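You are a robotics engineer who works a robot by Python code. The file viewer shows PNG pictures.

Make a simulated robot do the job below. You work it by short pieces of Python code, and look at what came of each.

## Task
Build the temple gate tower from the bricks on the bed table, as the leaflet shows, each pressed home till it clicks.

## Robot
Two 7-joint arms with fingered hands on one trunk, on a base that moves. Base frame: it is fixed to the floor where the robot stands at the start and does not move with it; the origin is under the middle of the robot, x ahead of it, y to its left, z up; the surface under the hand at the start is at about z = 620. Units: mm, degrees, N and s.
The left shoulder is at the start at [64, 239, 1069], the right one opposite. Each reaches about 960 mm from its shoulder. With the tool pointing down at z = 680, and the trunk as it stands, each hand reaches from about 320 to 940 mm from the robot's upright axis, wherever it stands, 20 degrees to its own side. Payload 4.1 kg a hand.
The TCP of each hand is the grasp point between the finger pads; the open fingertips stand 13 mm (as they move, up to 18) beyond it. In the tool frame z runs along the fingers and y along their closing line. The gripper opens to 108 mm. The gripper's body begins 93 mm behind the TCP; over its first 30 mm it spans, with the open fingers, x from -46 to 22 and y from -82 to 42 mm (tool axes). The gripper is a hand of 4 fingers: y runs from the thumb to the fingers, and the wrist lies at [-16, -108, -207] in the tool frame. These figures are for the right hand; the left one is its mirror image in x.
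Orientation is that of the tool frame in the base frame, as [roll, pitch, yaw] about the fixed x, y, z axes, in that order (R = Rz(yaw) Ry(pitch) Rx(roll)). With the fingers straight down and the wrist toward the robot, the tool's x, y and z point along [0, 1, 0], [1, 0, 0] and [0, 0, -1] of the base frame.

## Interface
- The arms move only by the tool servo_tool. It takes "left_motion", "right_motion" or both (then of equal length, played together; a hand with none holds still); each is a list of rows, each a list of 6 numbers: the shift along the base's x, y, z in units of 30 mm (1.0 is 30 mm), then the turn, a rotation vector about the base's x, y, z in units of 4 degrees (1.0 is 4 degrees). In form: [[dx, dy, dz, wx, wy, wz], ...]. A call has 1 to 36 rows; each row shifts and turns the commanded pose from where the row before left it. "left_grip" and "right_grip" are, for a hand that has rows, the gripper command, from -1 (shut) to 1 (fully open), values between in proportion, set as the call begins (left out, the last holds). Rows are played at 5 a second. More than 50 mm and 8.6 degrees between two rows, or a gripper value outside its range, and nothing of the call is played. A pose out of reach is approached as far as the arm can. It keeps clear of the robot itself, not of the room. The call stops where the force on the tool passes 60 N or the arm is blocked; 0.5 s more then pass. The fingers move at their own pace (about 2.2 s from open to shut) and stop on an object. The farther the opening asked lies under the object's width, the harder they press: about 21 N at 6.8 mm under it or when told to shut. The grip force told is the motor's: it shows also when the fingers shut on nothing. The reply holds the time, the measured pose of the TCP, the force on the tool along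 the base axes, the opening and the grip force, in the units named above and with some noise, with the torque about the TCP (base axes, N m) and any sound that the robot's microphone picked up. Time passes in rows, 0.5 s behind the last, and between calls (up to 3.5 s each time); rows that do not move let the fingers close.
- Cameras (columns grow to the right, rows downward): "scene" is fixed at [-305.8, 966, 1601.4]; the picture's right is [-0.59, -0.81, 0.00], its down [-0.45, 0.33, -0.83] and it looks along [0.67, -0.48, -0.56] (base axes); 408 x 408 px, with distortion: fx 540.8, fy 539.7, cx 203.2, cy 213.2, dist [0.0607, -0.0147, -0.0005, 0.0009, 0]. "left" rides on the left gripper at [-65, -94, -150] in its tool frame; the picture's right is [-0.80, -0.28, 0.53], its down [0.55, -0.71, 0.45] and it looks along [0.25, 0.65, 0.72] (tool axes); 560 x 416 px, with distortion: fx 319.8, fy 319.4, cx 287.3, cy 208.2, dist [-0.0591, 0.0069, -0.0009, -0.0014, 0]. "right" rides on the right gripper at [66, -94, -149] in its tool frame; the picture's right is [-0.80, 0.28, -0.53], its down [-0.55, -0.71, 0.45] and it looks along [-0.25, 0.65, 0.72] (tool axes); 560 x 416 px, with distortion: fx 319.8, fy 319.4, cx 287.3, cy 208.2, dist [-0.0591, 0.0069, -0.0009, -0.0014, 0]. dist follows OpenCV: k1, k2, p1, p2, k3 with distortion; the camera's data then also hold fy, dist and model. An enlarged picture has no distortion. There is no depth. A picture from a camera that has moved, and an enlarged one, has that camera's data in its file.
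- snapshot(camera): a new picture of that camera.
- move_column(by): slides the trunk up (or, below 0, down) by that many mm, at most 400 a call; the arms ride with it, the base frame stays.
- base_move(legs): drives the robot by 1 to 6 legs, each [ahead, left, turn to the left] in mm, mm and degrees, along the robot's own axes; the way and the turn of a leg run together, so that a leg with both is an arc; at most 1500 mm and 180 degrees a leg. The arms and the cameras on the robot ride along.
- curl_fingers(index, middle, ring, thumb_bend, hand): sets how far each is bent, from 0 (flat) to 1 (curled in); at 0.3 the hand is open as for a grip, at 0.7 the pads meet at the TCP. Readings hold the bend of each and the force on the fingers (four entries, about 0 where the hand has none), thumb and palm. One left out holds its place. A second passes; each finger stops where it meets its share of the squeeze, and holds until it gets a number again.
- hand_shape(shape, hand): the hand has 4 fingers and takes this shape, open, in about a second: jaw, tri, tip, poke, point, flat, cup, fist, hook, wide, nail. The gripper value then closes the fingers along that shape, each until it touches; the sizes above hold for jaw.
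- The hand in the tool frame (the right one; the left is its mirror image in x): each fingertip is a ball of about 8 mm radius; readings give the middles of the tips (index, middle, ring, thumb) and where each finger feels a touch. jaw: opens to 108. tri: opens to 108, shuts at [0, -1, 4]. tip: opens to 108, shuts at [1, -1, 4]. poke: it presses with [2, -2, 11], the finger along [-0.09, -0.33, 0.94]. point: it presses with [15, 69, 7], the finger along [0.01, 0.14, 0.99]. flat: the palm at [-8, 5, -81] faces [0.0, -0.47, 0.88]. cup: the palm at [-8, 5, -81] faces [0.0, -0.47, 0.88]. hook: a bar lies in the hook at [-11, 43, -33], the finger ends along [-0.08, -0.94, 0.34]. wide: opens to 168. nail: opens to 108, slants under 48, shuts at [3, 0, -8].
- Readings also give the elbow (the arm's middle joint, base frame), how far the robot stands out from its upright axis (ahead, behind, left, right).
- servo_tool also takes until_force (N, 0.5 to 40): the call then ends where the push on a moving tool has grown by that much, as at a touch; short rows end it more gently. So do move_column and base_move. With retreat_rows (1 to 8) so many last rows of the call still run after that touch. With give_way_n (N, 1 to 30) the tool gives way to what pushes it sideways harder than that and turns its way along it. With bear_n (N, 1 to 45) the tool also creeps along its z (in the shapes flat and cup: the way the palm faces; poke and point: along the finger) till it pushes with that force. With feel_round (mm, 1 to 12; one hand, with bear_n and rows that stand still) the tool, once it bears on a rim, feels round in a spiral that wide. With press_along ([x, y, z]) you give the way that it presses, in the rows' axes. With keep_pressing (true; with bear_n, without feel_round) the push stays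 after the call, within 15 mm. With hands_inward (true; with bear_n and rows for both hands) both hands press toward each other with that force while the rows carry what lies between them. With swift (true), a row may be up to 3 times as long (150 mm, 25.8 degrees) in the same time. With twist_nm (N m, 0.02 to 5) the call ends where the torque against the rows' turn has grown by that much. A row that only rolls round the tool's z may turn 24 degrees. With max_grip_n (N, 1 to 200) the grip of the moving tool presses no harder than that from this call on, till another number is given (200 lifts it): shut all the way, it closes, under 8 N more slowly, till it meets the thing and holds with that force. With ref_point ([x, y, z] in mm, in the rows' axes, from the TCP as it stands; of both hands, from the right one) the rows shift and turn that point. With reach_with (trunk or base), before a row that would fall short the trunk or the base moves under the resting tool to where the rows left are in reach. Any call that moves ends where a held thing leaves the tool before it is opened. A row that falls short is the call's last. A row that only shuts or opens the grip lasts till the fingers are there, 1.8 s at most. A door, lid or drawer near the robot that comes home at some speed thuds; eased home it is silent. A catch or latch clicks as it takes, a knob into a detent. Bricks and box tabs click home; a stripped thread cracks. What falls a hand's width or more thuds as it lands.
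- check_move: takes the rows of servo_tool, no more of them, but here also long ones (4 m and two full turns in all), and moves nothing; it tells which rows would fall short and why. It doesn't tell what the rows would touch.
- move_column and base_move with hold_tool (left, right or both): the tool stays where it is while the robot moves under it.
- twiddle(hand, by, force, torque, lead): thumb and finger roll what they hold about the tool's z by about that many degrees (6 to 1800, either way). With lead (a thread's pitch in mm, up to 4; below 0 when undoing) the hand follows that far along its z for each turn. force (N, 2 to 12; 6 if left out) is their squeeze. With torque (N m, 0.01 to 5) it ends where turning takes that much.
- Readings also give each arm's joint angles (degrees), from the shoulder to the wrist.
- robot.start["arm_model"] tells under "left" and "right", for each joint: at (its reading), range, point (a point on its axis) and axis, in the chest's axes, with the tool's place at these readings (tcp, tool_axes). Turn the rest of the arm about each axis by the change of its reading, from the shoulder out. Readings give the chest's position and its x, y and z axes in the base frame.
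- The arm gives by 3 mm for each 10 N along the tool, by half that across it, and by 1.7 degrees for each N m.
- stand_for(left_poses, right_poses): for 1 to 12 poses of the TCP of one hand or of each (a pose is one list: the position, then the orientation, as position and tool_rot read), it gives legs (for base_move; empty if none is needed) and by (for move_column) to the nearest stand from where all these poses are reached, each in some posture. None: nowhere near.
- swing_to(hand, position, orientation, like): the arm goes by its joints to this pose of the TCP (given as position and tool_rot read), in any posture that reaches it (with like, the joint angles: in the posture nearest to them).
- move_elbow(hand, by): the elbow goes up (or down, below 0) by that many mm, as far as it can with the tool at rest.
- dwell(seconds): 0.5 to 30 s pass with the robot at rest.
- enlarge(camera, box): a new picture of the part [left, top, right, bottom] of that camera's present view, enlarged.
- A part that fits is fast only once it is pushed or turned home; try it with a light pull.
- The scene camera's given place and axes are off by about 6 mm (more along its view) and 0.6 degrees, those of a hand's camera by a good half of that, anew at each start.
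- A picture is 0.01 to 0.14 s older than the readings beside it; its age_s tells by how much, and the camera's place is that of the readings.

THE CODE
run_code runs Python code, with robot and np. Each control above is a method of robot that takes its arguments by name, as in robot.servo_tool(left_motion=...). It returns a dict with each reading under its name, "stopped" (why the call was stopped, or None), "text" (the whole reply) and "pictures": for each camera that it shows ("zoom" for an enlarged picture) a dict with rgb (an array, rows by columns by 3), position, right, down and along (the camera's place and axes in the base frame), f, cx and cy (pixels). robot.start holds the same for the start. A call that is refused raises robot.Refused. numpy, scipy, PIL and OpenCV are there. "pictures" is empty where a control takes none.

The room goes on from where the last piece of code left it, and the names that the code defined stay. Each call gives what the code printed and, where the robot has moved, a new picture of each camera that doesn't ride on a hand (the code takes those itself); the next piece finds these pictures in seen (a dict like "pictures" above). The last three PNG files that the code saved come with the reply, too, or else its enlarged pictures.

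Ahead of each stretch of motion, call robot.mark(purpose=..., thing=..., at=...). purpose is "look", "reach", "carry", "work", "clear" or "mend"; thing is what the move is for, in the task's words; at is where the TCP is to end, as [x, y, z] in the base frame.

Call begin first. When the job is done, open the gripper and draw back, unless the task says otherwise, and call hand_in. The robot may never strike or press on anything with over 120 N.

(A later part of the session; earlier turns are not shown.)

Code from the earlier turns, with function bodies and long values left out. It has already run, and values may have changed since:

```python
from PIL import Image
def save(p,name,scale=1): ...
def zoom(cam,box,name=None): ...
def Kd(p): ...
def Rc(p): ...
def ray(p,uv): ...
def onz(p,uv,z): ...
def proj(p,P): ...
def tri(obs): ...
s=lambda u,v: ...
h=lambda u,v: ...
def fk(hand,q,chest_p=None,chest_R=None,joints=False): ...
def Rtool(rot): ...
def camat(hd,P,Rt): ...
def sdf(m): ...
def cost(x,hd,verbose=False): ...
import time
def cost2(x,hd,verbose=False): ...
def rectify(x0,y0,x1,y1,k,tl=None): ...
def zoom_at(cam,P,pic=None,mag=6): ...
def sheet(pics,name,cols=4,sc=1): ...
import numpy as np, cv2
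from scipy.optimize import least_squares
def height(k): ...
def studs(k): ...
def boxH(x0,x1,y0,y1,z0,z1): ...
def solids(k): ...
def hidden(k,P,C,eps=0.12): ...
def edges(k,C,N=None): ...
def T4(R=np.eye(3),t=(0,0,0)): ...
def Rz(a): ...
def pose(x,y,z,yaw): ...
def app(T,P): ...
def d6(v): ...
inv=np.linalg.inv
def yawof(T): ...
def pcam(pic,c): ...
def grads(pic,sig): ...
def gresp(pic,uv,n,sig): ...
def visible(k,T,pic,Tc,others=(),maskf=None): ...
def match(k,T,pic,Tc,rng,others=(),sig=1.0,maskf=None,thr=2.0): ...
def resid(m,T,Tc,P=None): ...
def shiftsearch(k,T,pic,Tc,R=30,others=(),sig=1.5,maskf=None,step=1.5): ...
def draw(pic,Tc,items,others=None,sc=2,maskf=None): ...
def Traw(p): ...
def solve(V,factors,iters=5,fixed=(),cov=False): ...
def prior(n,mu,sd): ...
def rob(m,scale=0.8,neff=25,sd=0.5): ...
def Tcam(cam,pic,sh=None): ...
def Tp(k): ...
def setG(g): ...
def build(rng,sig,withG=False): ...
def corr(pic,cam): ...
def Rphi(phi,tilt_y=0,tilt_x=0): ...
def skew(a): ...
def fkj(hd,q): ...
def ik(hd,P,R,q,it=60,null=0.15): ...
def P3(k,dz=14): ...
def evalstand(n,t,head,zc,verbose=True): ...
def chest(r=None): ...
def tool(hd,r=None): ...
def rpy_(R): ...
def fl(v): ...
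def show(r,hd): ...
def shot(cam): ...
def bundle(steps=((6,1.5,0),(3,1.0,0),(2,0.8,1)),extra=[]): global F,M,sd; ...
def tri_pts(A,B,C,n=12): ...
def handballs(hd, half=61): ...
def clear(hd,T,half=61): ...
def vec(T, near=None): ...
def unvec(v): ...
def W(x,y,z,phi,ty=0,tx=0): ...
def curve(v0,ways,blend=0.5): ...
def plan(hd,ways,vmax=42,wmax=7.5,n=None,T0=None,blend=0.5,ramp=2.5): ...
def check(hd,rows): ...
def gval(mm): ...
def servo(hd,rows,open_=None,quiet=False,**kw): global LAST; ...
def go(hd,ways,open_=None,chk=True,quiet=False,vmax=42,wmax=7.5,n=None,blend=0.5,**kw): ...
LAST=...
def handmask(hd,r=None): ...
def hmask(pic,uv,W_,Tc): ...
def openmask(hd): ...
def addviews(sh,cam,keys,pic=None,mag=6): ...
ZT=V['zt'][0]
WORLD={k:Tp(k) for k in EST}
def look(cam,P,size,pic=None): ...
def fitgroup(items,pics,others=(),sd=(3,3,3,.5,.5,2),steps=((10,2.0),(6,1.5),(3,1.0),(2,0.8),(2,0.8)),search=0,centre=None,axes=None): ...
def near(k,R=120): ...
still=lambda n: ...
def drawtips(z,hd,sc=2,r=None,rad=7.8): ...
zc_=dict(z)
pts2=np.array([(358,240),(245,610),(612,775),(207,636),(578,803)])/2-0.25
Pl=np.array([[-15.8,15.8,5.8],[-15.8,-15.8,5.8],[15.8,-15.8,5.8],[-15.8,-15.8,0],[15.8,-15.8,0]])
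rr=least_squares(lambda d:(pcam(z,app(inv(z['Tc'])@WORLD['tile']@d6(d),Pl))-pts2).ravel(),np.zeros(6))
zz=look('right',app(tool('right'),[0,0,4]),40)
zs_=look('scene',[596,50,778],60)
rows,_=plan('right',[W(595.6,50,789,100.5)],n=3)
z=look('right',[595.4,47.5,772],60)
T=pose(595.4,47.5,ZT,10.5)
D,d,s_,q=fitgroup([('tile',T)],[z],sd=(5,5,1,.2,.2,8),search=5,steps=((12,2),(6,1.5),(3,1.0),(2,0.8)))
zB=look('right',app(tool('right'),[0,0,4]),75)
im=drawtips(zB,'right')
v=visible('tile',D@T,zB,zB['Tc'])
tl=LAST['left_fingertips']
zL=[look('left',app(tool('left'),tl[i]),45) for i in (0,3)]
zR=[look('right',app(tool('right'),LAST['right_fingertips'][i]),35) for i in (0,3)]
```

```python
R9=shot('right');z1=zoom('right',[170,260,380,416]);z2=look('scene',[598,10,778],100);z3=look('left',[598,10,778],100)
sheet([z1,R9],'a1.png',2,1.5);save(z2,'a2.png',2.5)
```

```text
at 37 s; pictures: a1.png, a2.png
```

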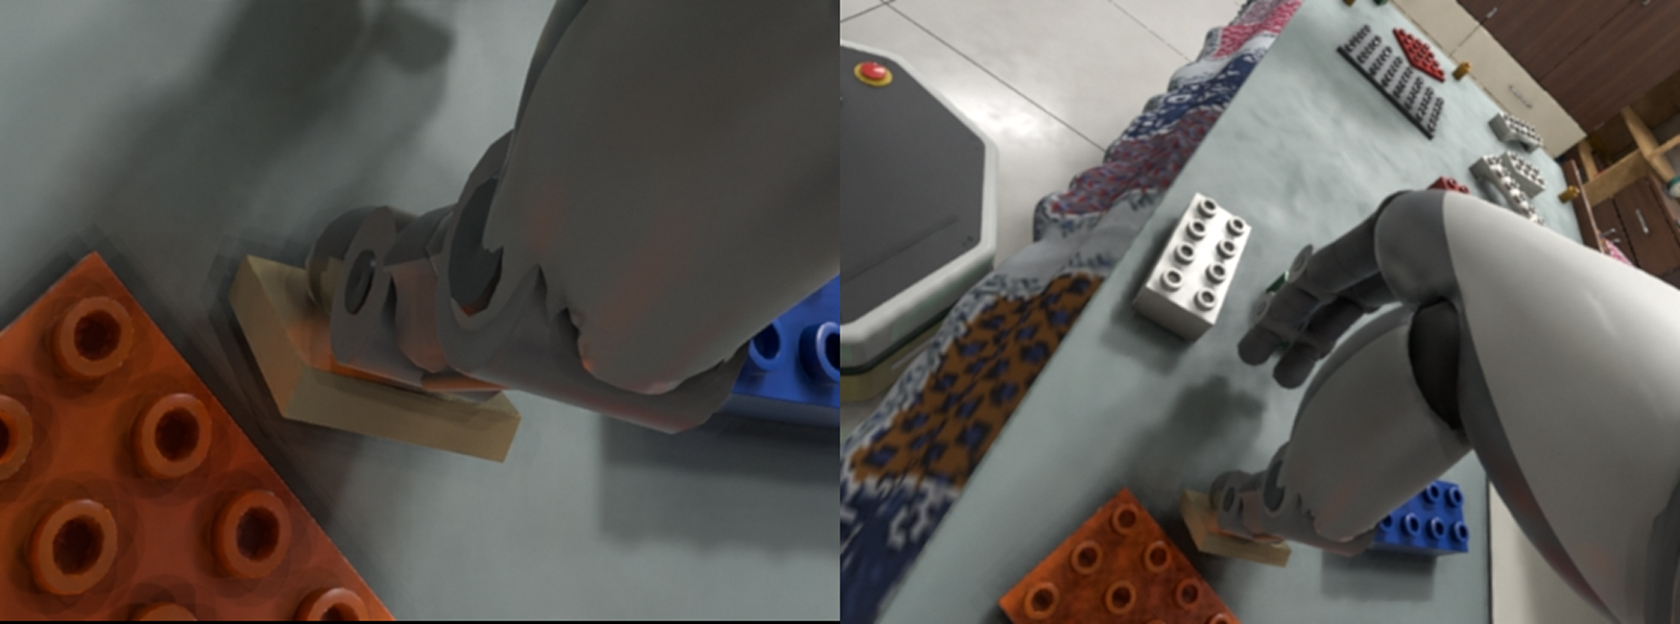

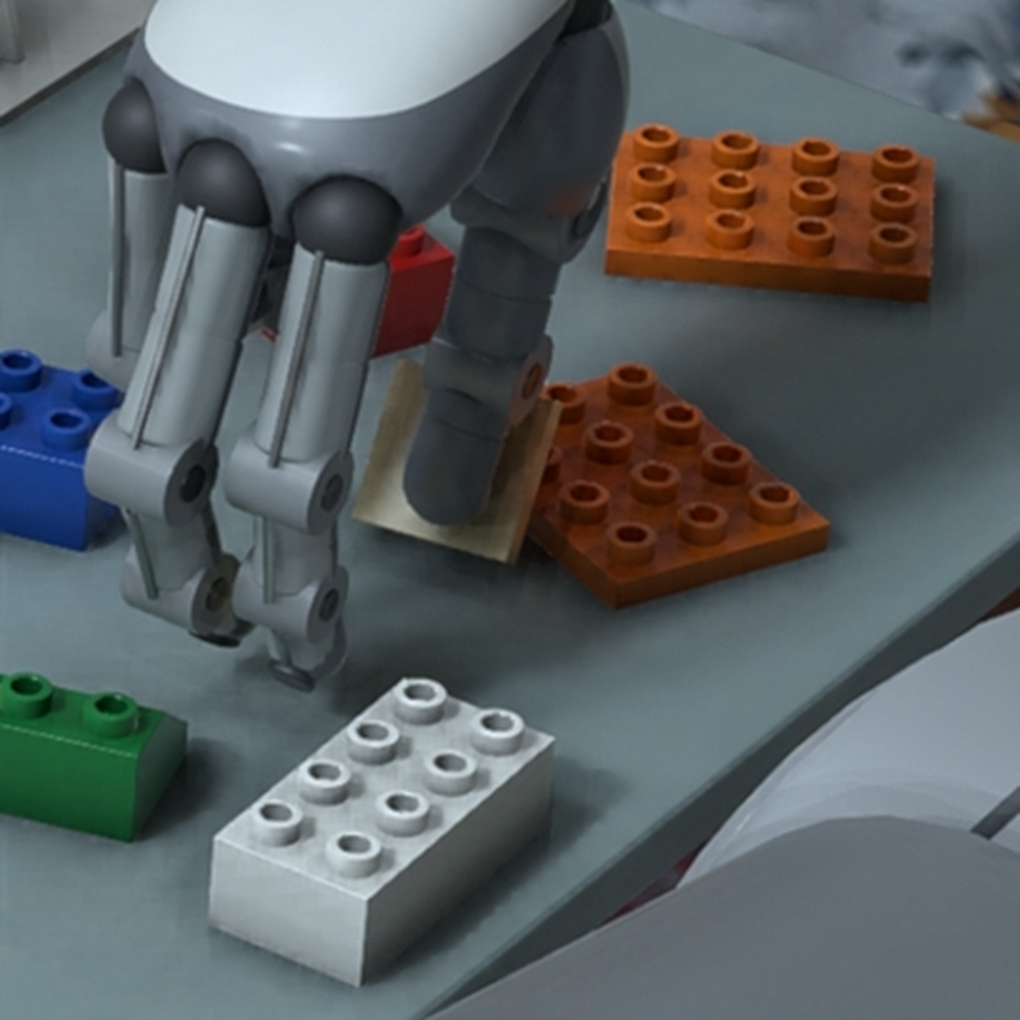

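```python
z1['Tc']=Tcam('right',z1);z1['mask']=handmask('right')
Pl=np.array([[-15.8,15.8,6.2],[-15.8,-15.8,6.2],[15.8,-15.8,6.2],[-15.8,15.8,0],[-15.8,-15.8,0],[15.8,-15.8,0]])
p1=np.array([(248,257),(308,368),(520,420),(230,293),(288,418),(503,462)])/1.5
Pl2=np.array([[15.8,15.8,6.2],[15.8,-15.8,6.2],[-15.8,15.8,6.2]]);p2=np.array([(352,516),(402,360),(505,560)])/2.5
T0=pose(600,10,780,10)@d6([0,0,0,-60,0,0])
rr=least_squares(lambda d:np.r_[(pcam(z1,app(inv(z1['Tc'])@T0@d6(d),Pl))-p1).ravel(),(pcam(z2,app(inv(z2['Tc'])@T0@d6(d),Pl2))-p2).ravel()],np.zeros(6));print(rr.x,rr.fun)
T=T0@d6(rr.x);print(app(T,Pl),app(T,Pl2),T[:3,2])
print('thumb',app(tool('right'),LAST['right_fingertips'][3]),'touch',app(tool('right'),[-4,-36.8,6.8]),'in tile',app(inv(T),app(tool('right'),[-4,-36.8,6.8])),app(inv(T),app(tool('right'),LAST['right_fingertips'][3])))
print('oplA corners',app(WORLD['oplA'],[[24,32,6],[24,-32,6],[-24,32,6]]))
zo=look('right',WORLD['oplA'][:3,3]+[0,10,5],70);print(fitgroup([('oplA',WORLD['oplA'])],[zo],sd=(3,3,3,.1,.1,3),search=3)[1:])
zo=look('right',WORLD['whiteR'][:3,3]+[0,0,10],85);print(fitgroup([('whiteR',WORLD['whiteR'])],[zo],sd=(3,3,3,.1,.1,3),search=3)[1:])
```

```text
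[ 11.53  -2.71   0.23   4.3  -10.45   7.72] [-1.4  -2.37 -0.42 -0.21  1.97 -0.66 -1.38  1.14 -1.33 -0.23  0.67  2.08 -1.5   0.59 -2.91 -1.43 -0.57  0.03]
[[591.39  17.58 773.2 ]
 [598.76   1.29 799.26]
 [627.85  13.62 798.73]
 [593.33  12.84 769.69]
 [600.7   -3.44 795.75]
 [629.79   8.89 795.23]] [[620.48  29.9  772.67]
 [627.85  13.62 798.73]
 [591.39  17.58 773.2 ]] [-0.31  0.76  0.57]
thumb [604.01  20.39 784.14] touch [606.66  15.52 779.91] in tile [-2.66  5.65  3.64] [-3.27  5.29 10.58]
oplA corners [[573.64   6.09 772.74]
 [636.41  -6.43 772.74]
 [564.25 -40.98 772.74]]
(array([-0.26, -0.84,  1.07,  0.01,  0.01,  0.05]), array([0.05, 0.05, 0.18, 0.1 , 0.09, 0.06]), (0.84, 361))
(array([-0.03, -0.55,  0.79,  0.03,  0.  , -0.02]), array([0.04, 0.21, 0.21, 0.08, 0.09, 0.07]), (0.86, 488))
at 37 s; pictures: 216_zoom.png, 218_zoom.png
```

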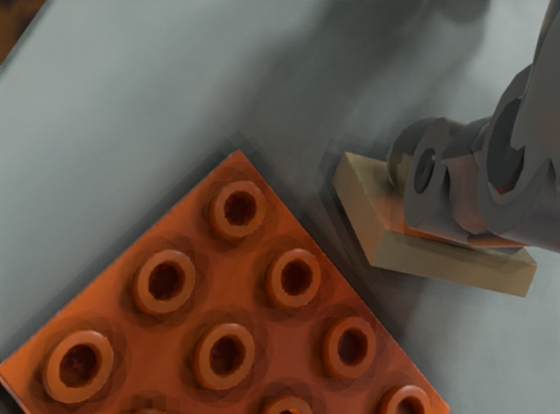

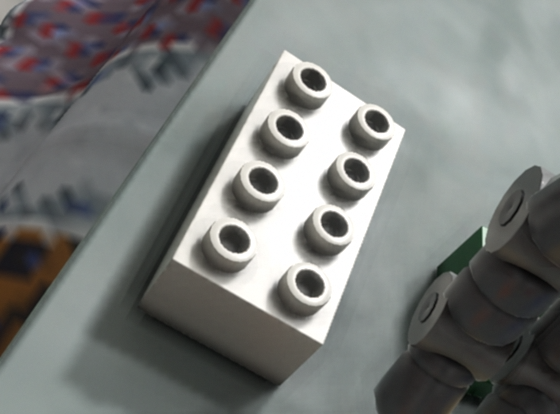

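```python
Trel0=inv(tool('right'))@T
go('right',[W(592,74,792,100.5)],vmax=8,n=5)
z1=zoom('right',[170,260,380,416]);z2=look('scene',[598,30,778],100)
sheet([z1,z2],'a1.png',2,1.6)
```

```text
t 38.7 stopped: None | pos [592.1, 74.0, 791.4] rot [-179.9, 0.1, -169.5] F [-0.1, -0.3, 0.0] M [0.02, -0.01, -0.01] gap 44.9 grip 0.0
   tips [[10.4, 30.3, 4.4], [-9.6, 29.0, 3.9], [-27.2, -8.1, -59.5], [-2.4, -30.1, 2.7]] ff [0.1, 0.0, 0.0, 0.1, 0.3, 0.0] q [52.4, 50.8, -52.1, 105.3, 97.5, -68.5, -45.8] elbow [371.8, -265.2, 1004.7]
   >> right joints allow a turn about the tool's z of: [130.0, -150.0]
at 39 s; pictures: scene, a1.png
```

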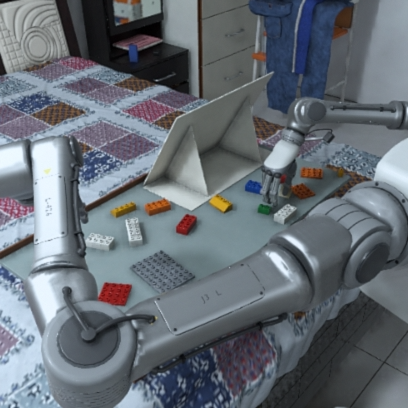

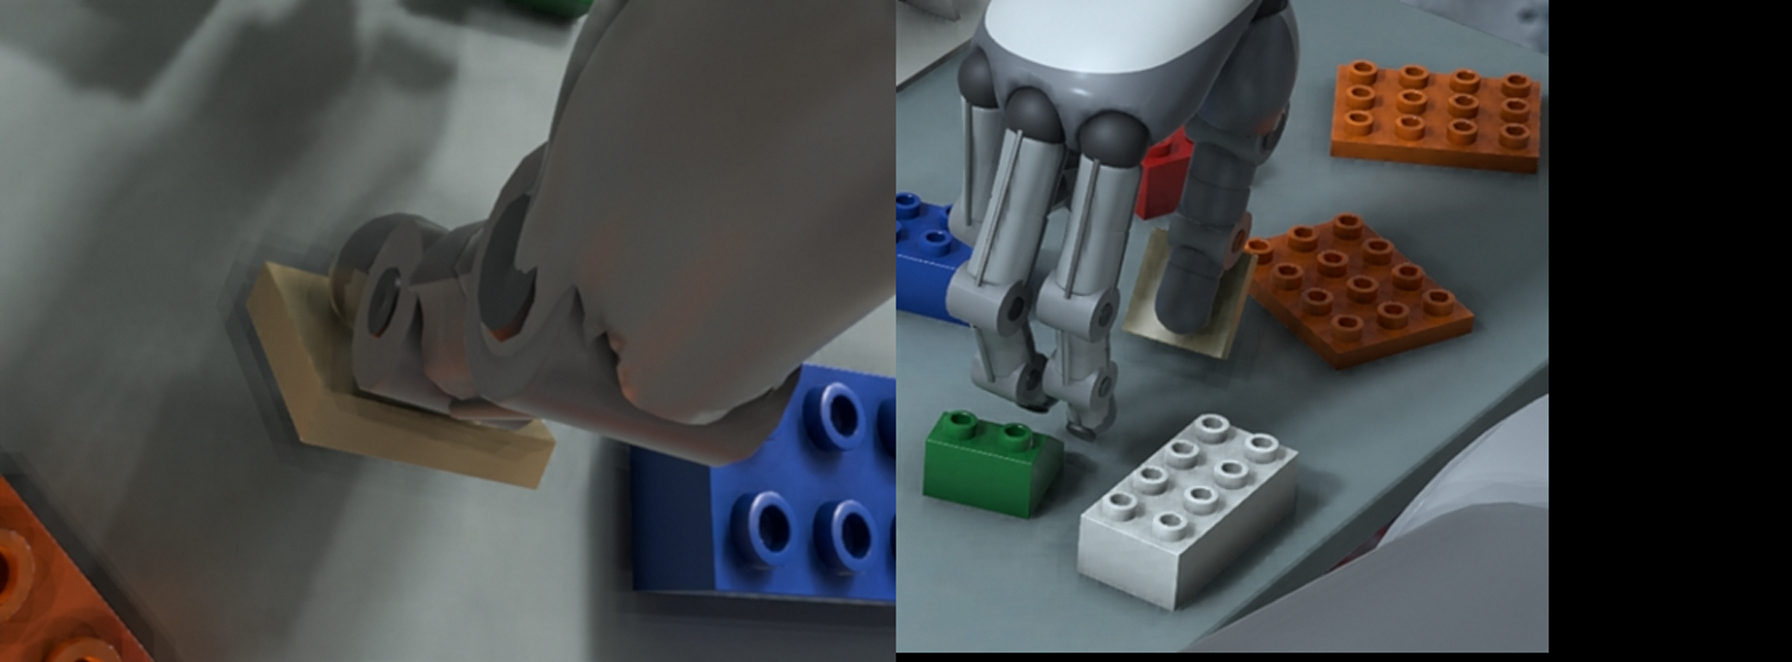

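```python
robot.mark(purpose='mend',thing='tan tile',at=[570,275,785])
go('right',[W(592,76,826,100.5),W(572,265,826,94.6),W(570,275,800,94.6)],vmax=25,open_=22)
z1=zoom('right',[190,220,380,380]);z2=look('scene',[570,265,785],100);z3=look('left',[570,265,785],100)
sheet([z1,z2,z3],'a1.png',3,1.1)
```

```text
t 41.9 stopped: None | pos [569.0, 273.8, 800.4] rot [179.9, 0.0, -175.4] F [0.0, 0.5, -0.5] M [0.02, -0.01, 0.01] gap 21.9 grip 0.1
   tips [[9.0, 18.0, 4.6], [-9.4, 18.3, 3.7], [-27.2, -8.1, -59.5], [-0.4, -18.6, 2.2]] ff [0.0, 0.1, 0.1, 0.1, 0.2, 0.1] q [60.3, 30.8, -61.0, 104.8, 78.8, -62.9, -17.5] elbow [432.5, -143.3, 983.9]
   >> right joints allow a turn about the tool's z of: [110.0, -160.0]
at 42 s; pictures: scene, a1.png
```

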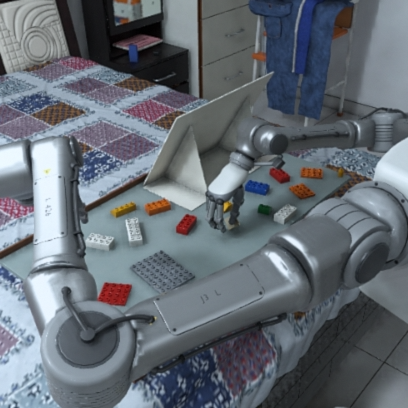

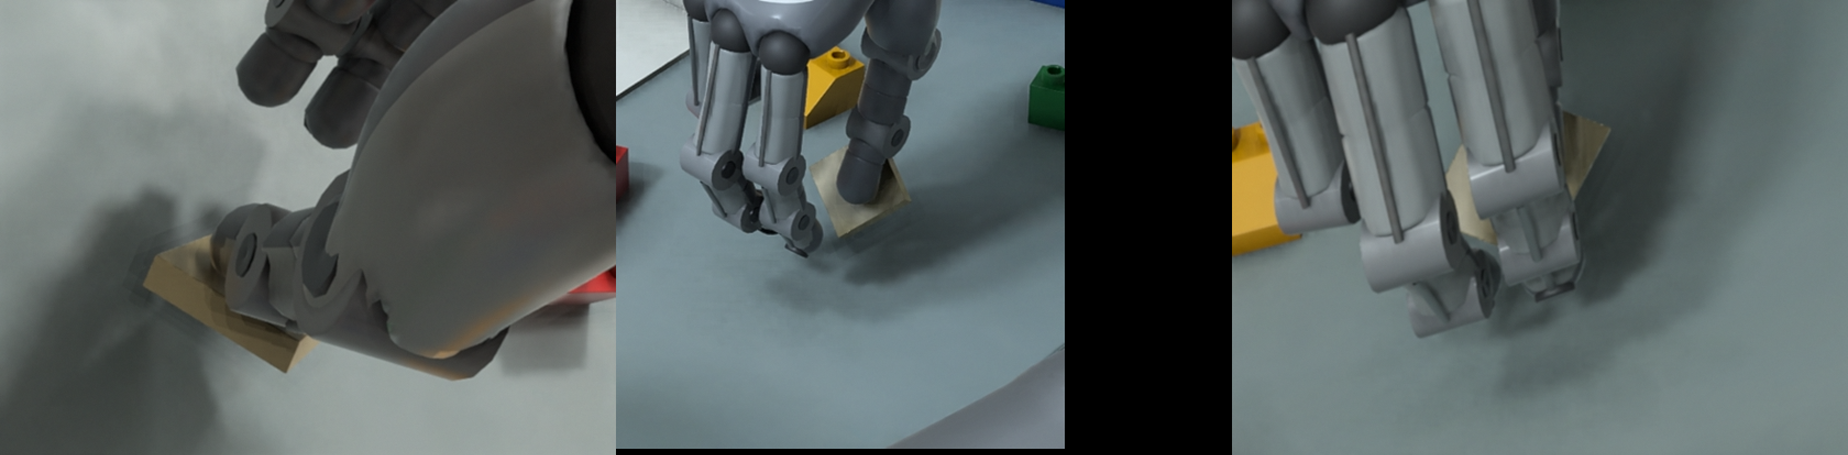

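```python
go('right',[W(569,273,777,94.6)],vmax=2.2,until_force=3,chk=False)
z1=zoom('right',[190,220,380,380]);z2=look('scene',[570,265,775],100);z3=look('left',[570,265,775],100)
sheet([z1,z2,z3],'a1.png',3,1.1)
```

```text
t 45.0 stopped: None | pos [568.9, 273.1, 781.7] rot [-179.6, 0.2, -175.4] F [0.4, 0.4, 2.9] M [-0.06, -0.01, 0.02] gap 22.5 grip 0.0
   tips [[9.0, 18.0, 4.6], [-9.4, 18.3, 3.7], [-27.2, -8.1, -59.5], [-0.4, -18.6, 2.2]] ff [0.0, 0.0, 0.0, 0.0, 0.1, 0.0] q [59.0, 30.1, -62.2, 103.5, 77.3, -62.0, -18.6] elbow [431.0, -137.5, 972.9]
   >> right joints allow a turn about the tool's z of: [110.0, -160.0]
at 45 s; pictures: scene, a1.png
```

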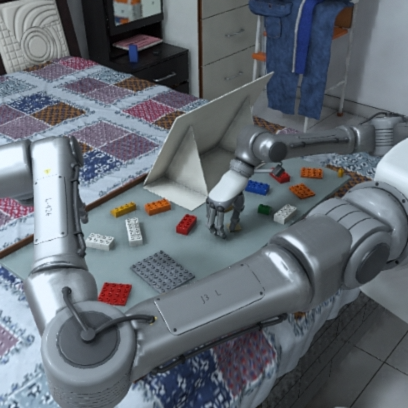

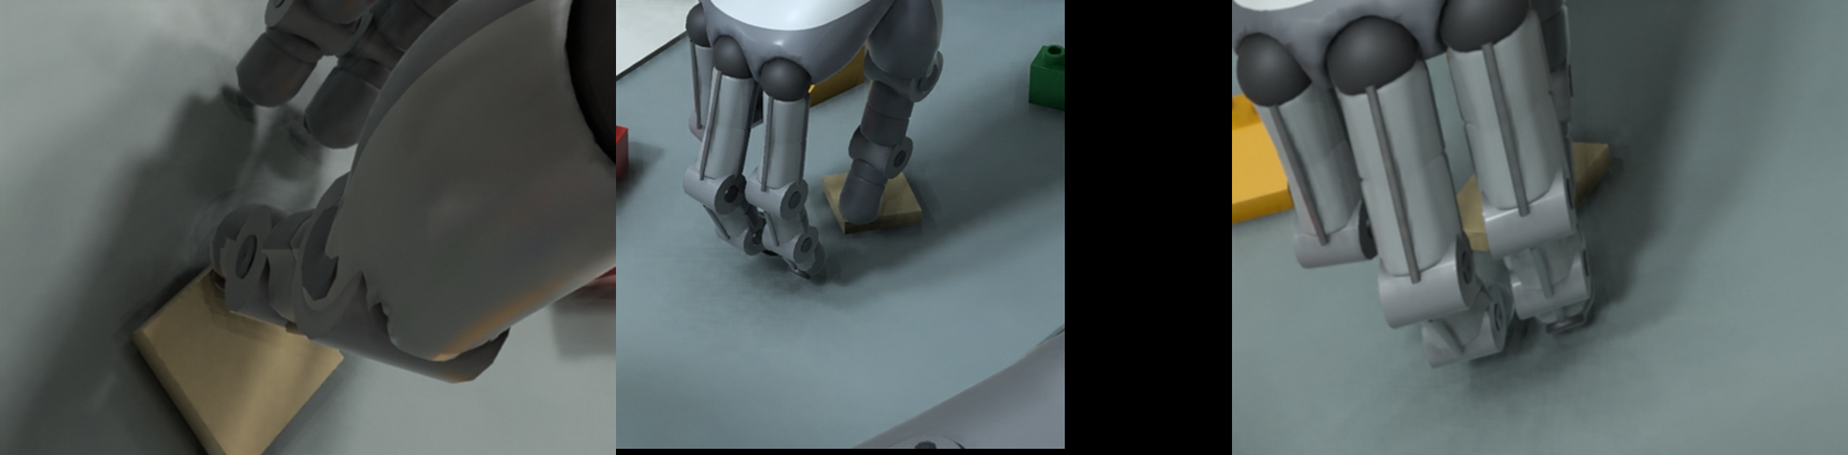

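```python
print(LAST['text'][:200]); print([l for l in LAST['text'].split('\n') if l.startswith('right')][-3:])
Pth=app(tool('right'),LAST['right_fingertips'][3])
z1=look('right',Pth-[0,8,6],42);z2=look('scene',Pth,40);z3=look('left',Pth+[0,25,0],40)
def gam(p,g=0.6,crop=None,size=None):
    im=np.asarray(p['rgb'] if isinstance(p,dict) else p)
    if crop: H,W_=im.shape[:2];im=im[H//2-crop:H//2+crop,W_//2-crop:W_//2+crop]
    im=np.clip((im/255.)**g*255,0,255).astype(np.uint8)
    return cv2.resize(im,size,interpolation=cv2.INTER_CUBIC) if size else im
sheet([gam(z1,size=(840,621)),gam(z2,crop=70,size=(621,621)),gam(z3,crop=150,size=(621,621))],'a1.png',2)
```

```text
t: 45.0
left_position: [513.8, 697.5, 984.5]
left_tool_rot: [179.9, 0.1, 45.0]
left_ft_force: [-0.1, 0.3, -0.2]
left_moment: [-0.03, -0.01, -0.01]
left_finger_gap: 107.9
left_grip_force: 0.0
left_shap
['right_joint angles: [59.0, 30.1, -62.2, 103.5, 77.3, -62.0, -18.6]', 'right_elbow: [431.0, -137.5, 972.9]', "right joints allow a turn about the tool's z of: [110.0, -160.0]"]
at 45 s; pictures: a1.png
```

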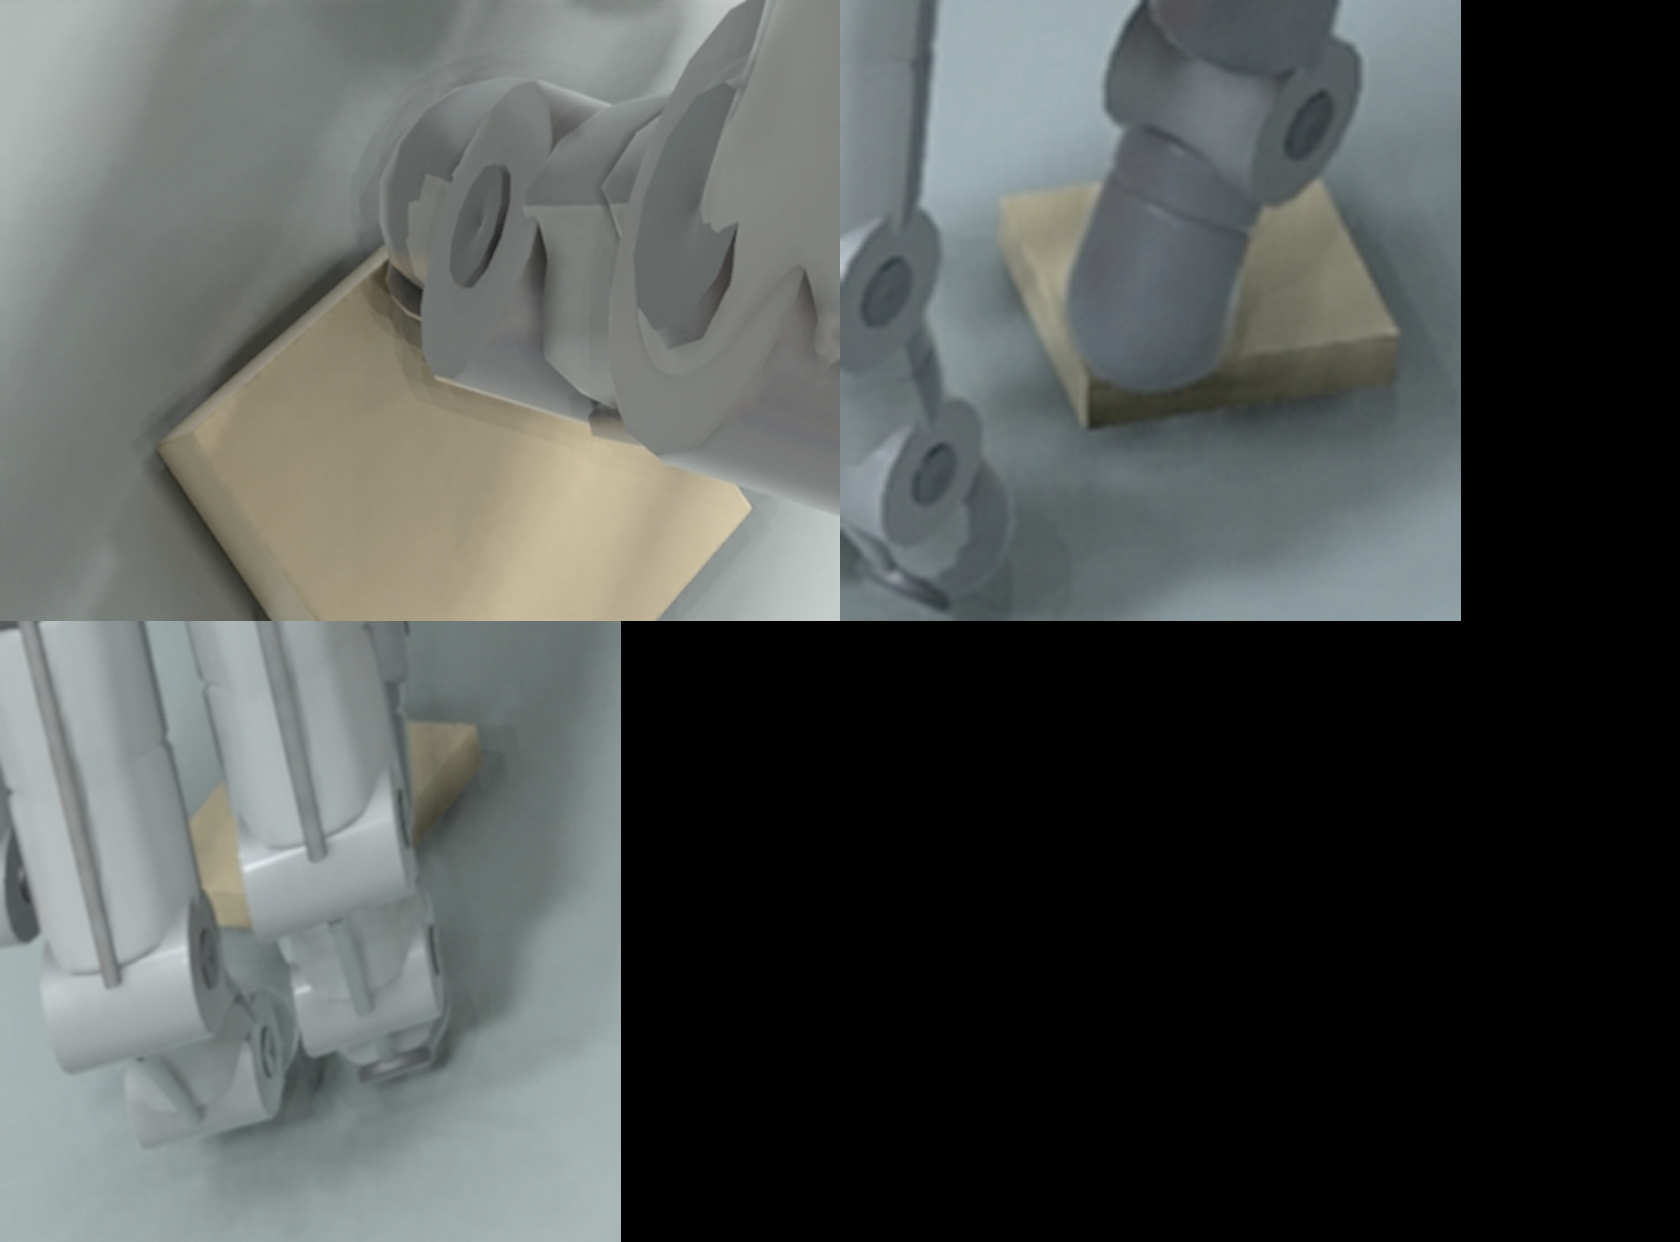

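```python
print([k for k in LAST if k not in robot.start]); print(LAST['text'][-700:])
def yawsearch(k,pic,P,z,yaws,R=8,others=()):
    best=(-1,);cc=app(inv(pic['Tc']),[P[0],P[1],z]);Rp=R*pic['f']/cc[2]
    for yaw in yaws:
        T=pose(P[0],P[1],z,yaw);sc,sh=shiftsearch(k,T,pic,pic['Tc'],R=Rp,step=max(1.5,Rp/20),sig=2.0,maskf=hmask,others=others)
        if sc>best[0]: best=(sc,yaw,sh)
    zc_=dict(pic);zc_.update(position=pic['Tc'][:3,3],right=pic['Tc'][:3,0],down=pic['Tc'][:3,1],along=pic['Tc'][:3,2])
    Q=onz(zc_,proj(zc_,[P[0],P[1],z+height(k)])+best[2],z+height(k));return pose(Q[0],Q[1],z,best[1]),best[0]
z=look('right',[570,238,772],65)
T,sc=yawsearch('tile',z,[570,238],ZT,np.arange(0,90,3),R=10);print(T[:3,3],yawof(T),sc)
D,d,s_,q=fitgroup([('tile',T)],[z],sd=(5,5,3,.1,.1,8));print(d,s_,q,(D@T)[:3,3],yawof(D@T));WORLD['tile']=D@T
zs_=look('scene',[570,238,772],60)
D2,d,s_,q=fitgroup([('tile',D@T)],[zs_],sd=(5,5,.01,.1,.1,8));print('scene',d,s_,q)
sheet([draw(z,z['Tc'],[('tile',D@T)],sc=1.5,maskf=hmask),draw(zs_,zs_['Tc'],[('tile',D2@D@T)],sc=1.5)],'a1.png',2)
print('thumb',Pth,'in tile',app(inv(D@T),Pth))
```

```text
["right joints allow a turn about the tool's z of"]
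ight_moment: [-0.06, -0.01, 0.02]
right_finger_gap: 22.5
right_grip_force: 0.0
right_shape: tri
right_bend: [0.62, 0.62, 0.95, 0.62]
right_finger forces: [0.0, 0.0, 0.0, 0.0, 0.1, 0.0]
right_fingertips: [[9.0, 18.0, 4.6], [-9.4, 18.3, 3.7], [-27.2, -8.1, -59.5], [-0.4, -18.6, 2.2]]
right_joint angles: [59.0, 30.1, -62.2, 103.5, 77.3, -62.0, -18.6]
right_elbow: [431.0, -137.5, 972.9]
right joints allow a turn about the tool's z of: [110.0, -160.0]
trunk travel left (down, up): [-627.0, 313.0]
robot x, y, heading: [4.9, 206.5, -0.0]
stands out: [629.0, 289.0, 692.0, 410.0]
chest position: [13.9, 210.4, 1120.7]
chest axes: [[1.0, -0.0002, -0.0027], [0.0002, 1.0, -0.0017], [0.0027, 0.0017, 1.0]]
[579.81 238.23 766.74] 69.0 2.177399379016997
[-1.8  -1.73  3.48 -0.01  0.01 -1.45] [0.08 0.06 0.2  0.1  0.1  0.12] (0.71, 69) [578.01 236.5  770.23] 67.55312813982908
scene [-1.3   4.72 -0.    0.    0.01 -0.03] [0.1  0.09 0.01 0.1  0.1  0.49] (0.51, 105)
thumb [570.8  254.58 779.63] in tile [13.96 13.57  9.41]
at 45 s; pictures: a1.png
```

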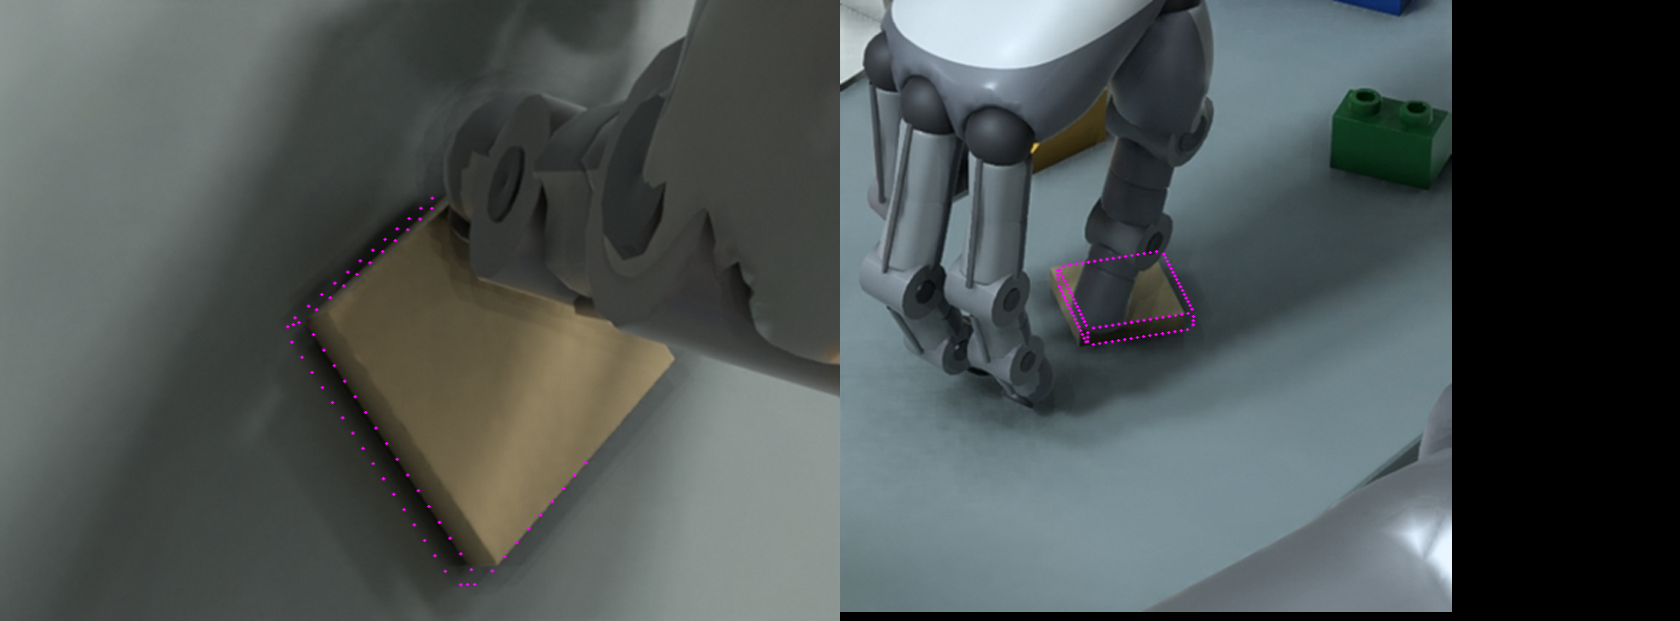

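```python
def grads(pic,sig):
    key=('g2',sig)
    if key not in pic:
        im=np.log(cv2.GaussianBlur(np.asarray(pic['rgb']).astype(np.float32),(0,0),sig)+25)
        Y=im.mean(2);im=np.dstack([Y*130,(im[...,0]-im[...,1])*170,(im[...,2]-0.5*(im[...,0]+im[...,1]))*170]).astype(np.float32)
        pic[key]=(cv2.Sobel(im,cv2.CV_32F,1,0,ksize=1)/2,cv2.Sobel(im,cv2.CV_32F,0,1,ksize=1)/2)
    return pic[key]
def score(items,pics,others=(),sig=1.0):
    tot=[]
    for pic in pics:
        for k,T in items:
            v=visible(k,T,pic,pic['Tc'],list(items)+list(others),hmask);i=v['ok']
            if i.sum()<3: continue
            uv=v['uv'][i][:,None]+np.array([-.7,0,.7])[None,:,None]*v['n'][i][:,None]
            tot.append(np.sqrt(np.minimum(gresp(pic,uv,np.broadcast_to(v['n'][i][:,None],uv.shape),sig).max(1),25)))
    return float(np.concatenate(tot).mean()) if tot else 0.
def refine(items,pics,others=(),sd=(3,3,3,.3,.3,3),tries=10,spread=1.0,seed=0,centre=None,axes=None,verbose=False):
    """multi-start rigid fit; prior centred on the given poses"""
    rs=np.random.default_rng(seed);c=np.mean([T[:3,3] for k,T in items],0) if centre is None else np.array(centre);A=T4(np.eye(3) if axes is None else axes,c);out=[]
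    for t in range(tries):
        d0=rs.normal(size=6)*np.array(sd)*spread*0.6*(t>0);d0[3:5]*=0.5
        D,d,s_,q=fitgroup2(items,pics,others,sd,d0,A,search=(max(sd[0],1.5) if t%2==0 else 0))
        sc=score([(k,D@T) for k,T in items],pics,others)-0.01*np.sum((d/np.array(sd))**2);out.append((sc,D,d,s_,q))
    out.sort(key=lambda a:-a[0])
    if verbose:
        for o in out[:4]: print(round(o[0],2),o[2],o[4])
    sc,D,d,s_,q=out[0];return D,d,s_,(round(sc,2),)+q
def fitgroup2(items,pics,others,sd,d0,A,search=0,steps=((9,2.0),(5,1.5),(3,1.0),(2,0.8),(2,0.8))):
    Ai=inv(A);U={'d':np.array(d0,float)};D=lambda d:A@d6(d)@Ai;PRr=[prior('d',np.zeros(6),sd)]
    if search:
        Fs=[]
        for pic in pics:
            best=None
            for k,T in items:
                T1=D(U['d'])@T;nv=visible(k,T1,pic,pic['Tc'],[(a,D(U['d'])@b) for a,b in items]+list(others),hmask)['ok'].sum() if len(items)>1 else 1
                if best is None or nv>best[0]: best=(nv,k,T,T1)
            _,k,T,T1=best;cc=app(inv(pic['Tc']),T1[:3,3]);R=search*pic['f']/cc[2]
            sc,sh=shiftsearch(k,T1,pic,pic['Tc'],R=R,others=[(a,D(U['d'])@b) for a,b in items]+list(others),sig=2.0 if R>25 else 1.5,maskf=hmask,step=max(1.5,R/14))
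            if sc<0: continue
            Pl=np.array([[0,0,height(k)]]);q=pcam(pic,app(inv(pic['Tc'])@T1,Pl))[0]+sh
            Fs.append((('d',),lambda d,pic=pic,T=T,q=q,Pl=Pl:(pcam(pic,app(inv(pic['Tc'])@D(d)@T,Pl))[0]-q),None))
        solve(U,Fs+[prior('d',d0,[sd[0],sd[1],sd[2],.01,.01,.01])],iters=2)
    for rng_,sig in steps:
        cur=[(k,D(U['d'])@T) for k,T in items];Fs=[];Ms=[]
        for pic in pics:
            for (k,T),(k_,Tn) in zip(items,cur):
                m=match(k,Tn,pic,pic['Tc'],rng_,cur+list(others),sig,hmask)
                if m is None or len(m['P'])<8: continue
                Ms.append(m);Fs.append((('d',),lambda d,m=m,T=T,Tc=pic['Tc']:resid(m,D(d)@T,Tc),rob(m,scale=max(0.7,rng_/4),neff=40)))
        s_=solve(U,Fs+PRr,iters=2,cov=True)
    if not Fs: return np.eye(4),U['d'],s_['d'],(0,0)
    rs=np.concatenate([f[1](U['d']) for f in Fs]);nv=sum(m['nvis'] for m in Ms)
    return D(U['d']),U['d'],s_['d'],(round(float((np.abs(rs)<1.2).sum()/nv),2),nv)
T=pose(578,241,ZT,68);t0=time.time()
D,d,s_,q=refine([('tile',T)],[z],sd=(4,4,2,.1,.1,4),tries=14,verbose=True);print(d,s_,q,(D@T)[:3,3],yawof(D@T),time.time()-t0);WORLD['tile']=D@T
D2,d,s_,q=refine([('tile',D@T)],[zs_],sd=(4,4,.01,.1,.1,3));print('scene',d,s_,q)
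sheet([draw(z,z['Tc'],[('tile',D@T)],sc=1.5,maskf=hmask),draw(zs_,zs_['Tc'],[('tile',D2@D@T)],sc=1.5)],'a1.png',2)
print('thumb',Pth,'in tile',app(inv(D@T),Pth))
```

```text
3.22 [ 0.84 -2.34  3.64 -0.03 -0.01 -0.21] (0.82, 66)
3.22 [ 0.84 -2.33  3.63 -0.04 -0.01 -0.22] (0.82, 66)
3.22 [ 0.85 -2.33  3.62 -0.03 -0.01 -0.21] (0.8, 66)
3.22 [ 0.85 -2.33  3.62 -0.04 -0.01 -0.22] (0.82, 66)
[ 0.84 -2.34  3.64 -0.03 -0.01 -0.21] [0.08 0.06 0.2  0.1  0.1  0.12] (np.float64(3.22), 0.82, 66) [578.84 238.66 770.38] 67.79386341468533 0.3388819694519043
scene [-1.33  5.   -0.    0.01 -0.01 -0.06] [0.09 0.07 0.01 0.1  0.1  0.28] (np.float64(2.98), 0.79, 105)
thumb [570.8  254.58 779.63] in tile [11.69 13.46  9.26]
at 45 s; pictures: a1.png
```

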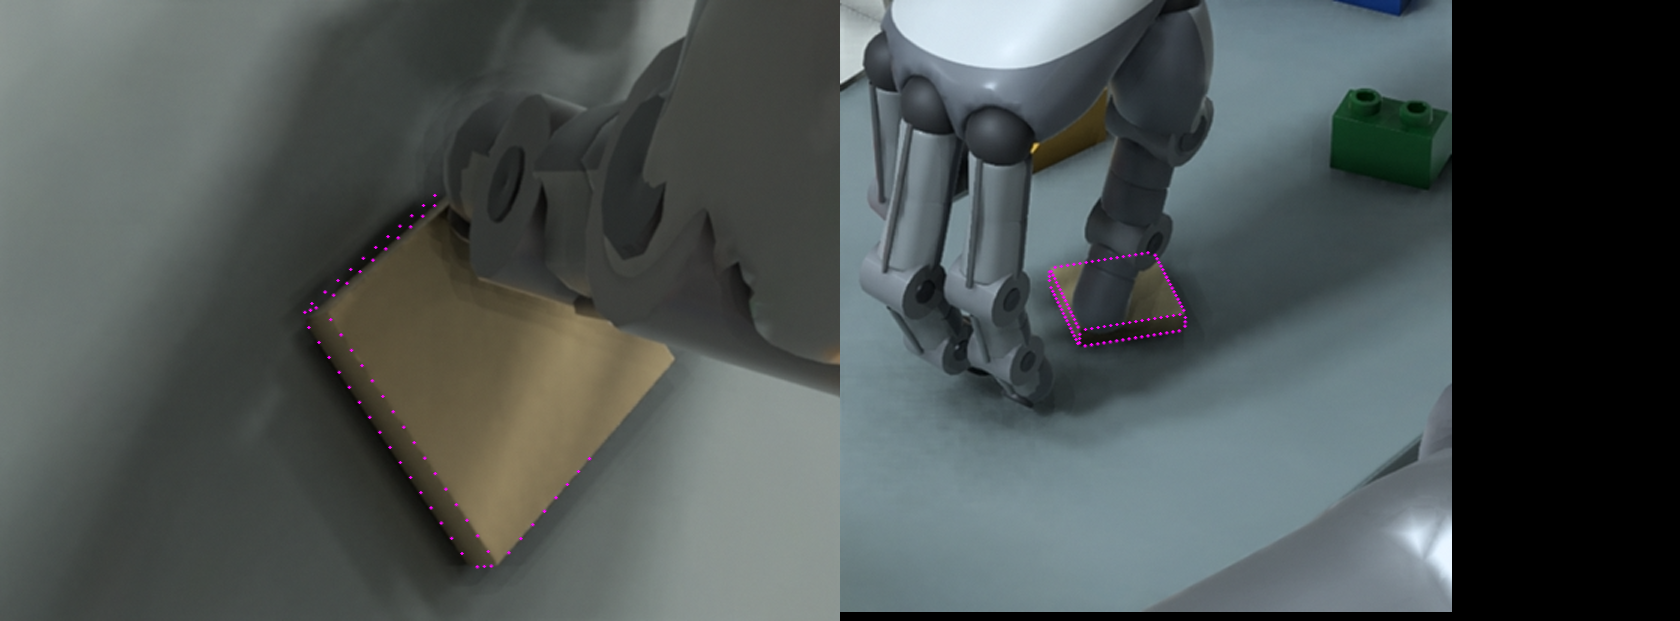

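```python
WORLD['tile']=pose(580.8,240.3,ZT,67.8)
go('right',[W(569,273,794,94.6)],vmax=8,chk=False)
z=look('right',[580,240,772],75);zs_=look('scene',[575,250,778],60)
D,d,s_,q=refine([('tile',WORLD['tile'])],[z,zs_],sd=(3,3,1,.1,.1,4),tries=8);print(d,s_,q);WORLD['tile']=D@WORLD['tile']
sheet([draw(z,z['Tc'],[('tile',WORLD['tile'])],sc=1.5,maskf=hmask),draw(zs_,zs_['Tc'],[('tile',WORLD['tile'])],sc=1.5)],'a1.png',2)
```

```text
t 46.1 stopped: None | pos [569.9, 274.8, 789.4] rot [179.7, 0.0, -175.4] F [-0.3, 0.4, 0.8] M [-0.02, -0.01, -0.01] gap 22.1 grip 0.3
   tips [[9.0, 18.0, 4.6], [-9.4, 18.3, 3.7], [-27.2, -8.1, -59.5], [-0.4, -18.6, 2.2]] ff [0.1, 0.1, 0.0, 0.0, 0.1, 0.0] q [59.4, 30.5, -61.4, 104.1, 78.2, -62.2, -18.4] elbow [434.6, -140.8, 977.0]
   >> right joints allow a turn about the tool's z of: [110.0, -160.0]
[ 0.82 -0.52 -0.71  0.07  0.02 -0.22] [0.04 0.03 0.07 0.09 0.09 0.13] (np.float64(3.18), 0.73, 180)
at 46 s; pictures: scene, a1.png
```

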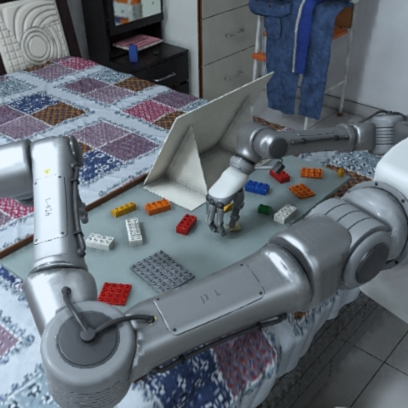

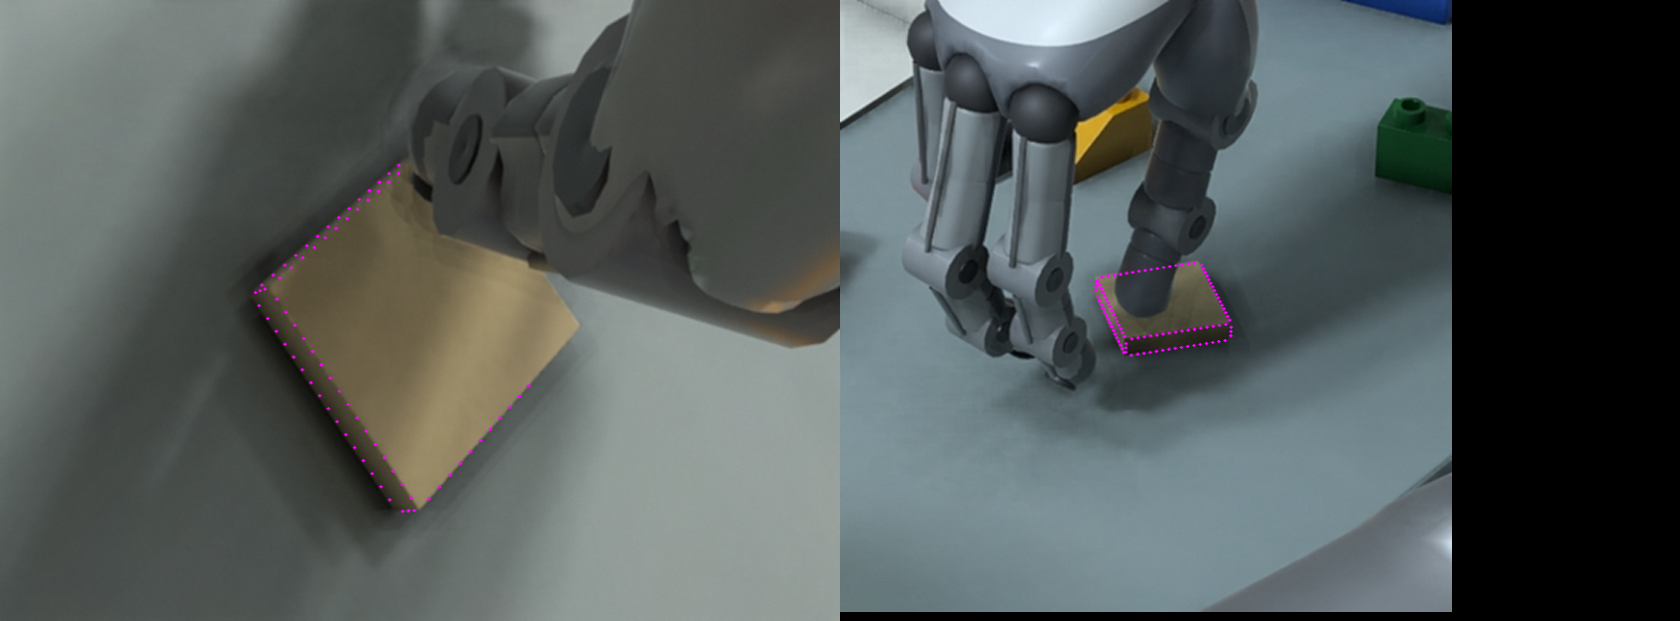

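```python
T=WORLD['tile'];px,py=T[:2,3];pa=yawof(T);print(px,py,pa)
go('right',[W(px,py,793,pa,0,-2)],vmax=14,open_=44)
z=look('right',[px,py,772],70)
D,d,s_,q=refine([('tile',T)],[z],sd=(2,2,.7,.1,.1,1.5),tries=6);print(d,s_,q,'tile in tool',(inv(tool('right'))@D@T)[:3,3])
T=D@T;px,py=T[:2,3]
go('right',[W(px,py,779.5,pa,0,-2)],vmax=6,chk=False)
servo('right',still(5),bear_n=3)
z=look('right',[px,py,772],70);zs_=look('scene',[px,py,772],60);z3=look('left',[px,py,772],60)
sheet([drawtips(z,'right',1.5),gam(zs_,crop=110,size=(621,621)),gam(z3,crop=200,size=(621,621))],'a1.png',2)
```

```text
581.6183792262759 239.78108066355745 67.57906621845449
t 47.8 stopped: None | pos [581.3, 239.0, 792.2] rot [178.1, -0.3, 157.6] F [-0.6, -0.6, -0.2] M [0.0, 0.01, 0.01] gap 41.8 grip 0.0
   tips [[8.8, 29.1, 3.9], [-10.0, 29.2, 3.1], [-27.2, -8.1, -59.5], [-2.8, -30.2, 3.3]] ff [0.1, 0.1, 0.0, 0.0, 0.1, 0.0] q [51.4, 34.7, -59.3, 113.5, 54.9, -62.0, 13.2] elbow [399.9, -178.1, 944.9]
   >> right joints allow a turn about the tool's z of: [90.0, -190.0]
[-0.78  1.49  0.2  -0.08 -0.   -0.14] [0.11 0.08 0.2  0.09 0.09 0.1 ] (np.float64(3.62), 0.97, 92) tile in tool [ 1.16  1.06 26.02]
t 49.0 stopped: None | pos [581.1, 241.3, 782.5] rot [178.0, 0.5, 157.7] F [-0.4, -0.4, 1.1] M [0.02, 0.01, 0.01] gap 41.8 grip 0.1
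   tips [[8.8, 29.1, 3.9], [-10.0, 29.2, 3.1], [-27.2, -8.1, -59.5], [-2.8, -30.2, 3.3]] ff [0.1, 0.0, 0.0, 0.0, 0.0, 0.1] q [50.5, 34.1, -60.1, 112.9, 52.9, -61.2, 12.9] elbow [393.3, -177.5, 937.6]
   >> right joints allow a turn about the tool's z of: [90.0, -190.0]
t 50.1 stopped: None | pos [581.3, 241.2, 778.5] rot [178.1, 0.4, 157.7] F [-1.5, -0.7, 6.6] M [-0.21, 0.13, -0.02] gap 42.3 grip 0.0
   tips [[8.8, 29.1, 3.9], [-10.0, 29.2, 3.1], [-27.2, -8.1, -59.5], [-2.8, -30.2, 3.3]] ff [0.1, 0.1, 0.1, 0.0, 0.1, 0.1] q [50.4, 33.8, -60.3, 112.4, 52.8, -61.0, 12.6] elbow [397.7, -174.8, 933.8]
   >> left_mean force: [-0.08, -0.1, -0.26]
   >> right_mean force: [-0.28, 0.09, 1.36]
   >> right joints allow a turn about the tool's z of: [90.0, -190.0]
at 50 s; pictures: scene, a1.png
```

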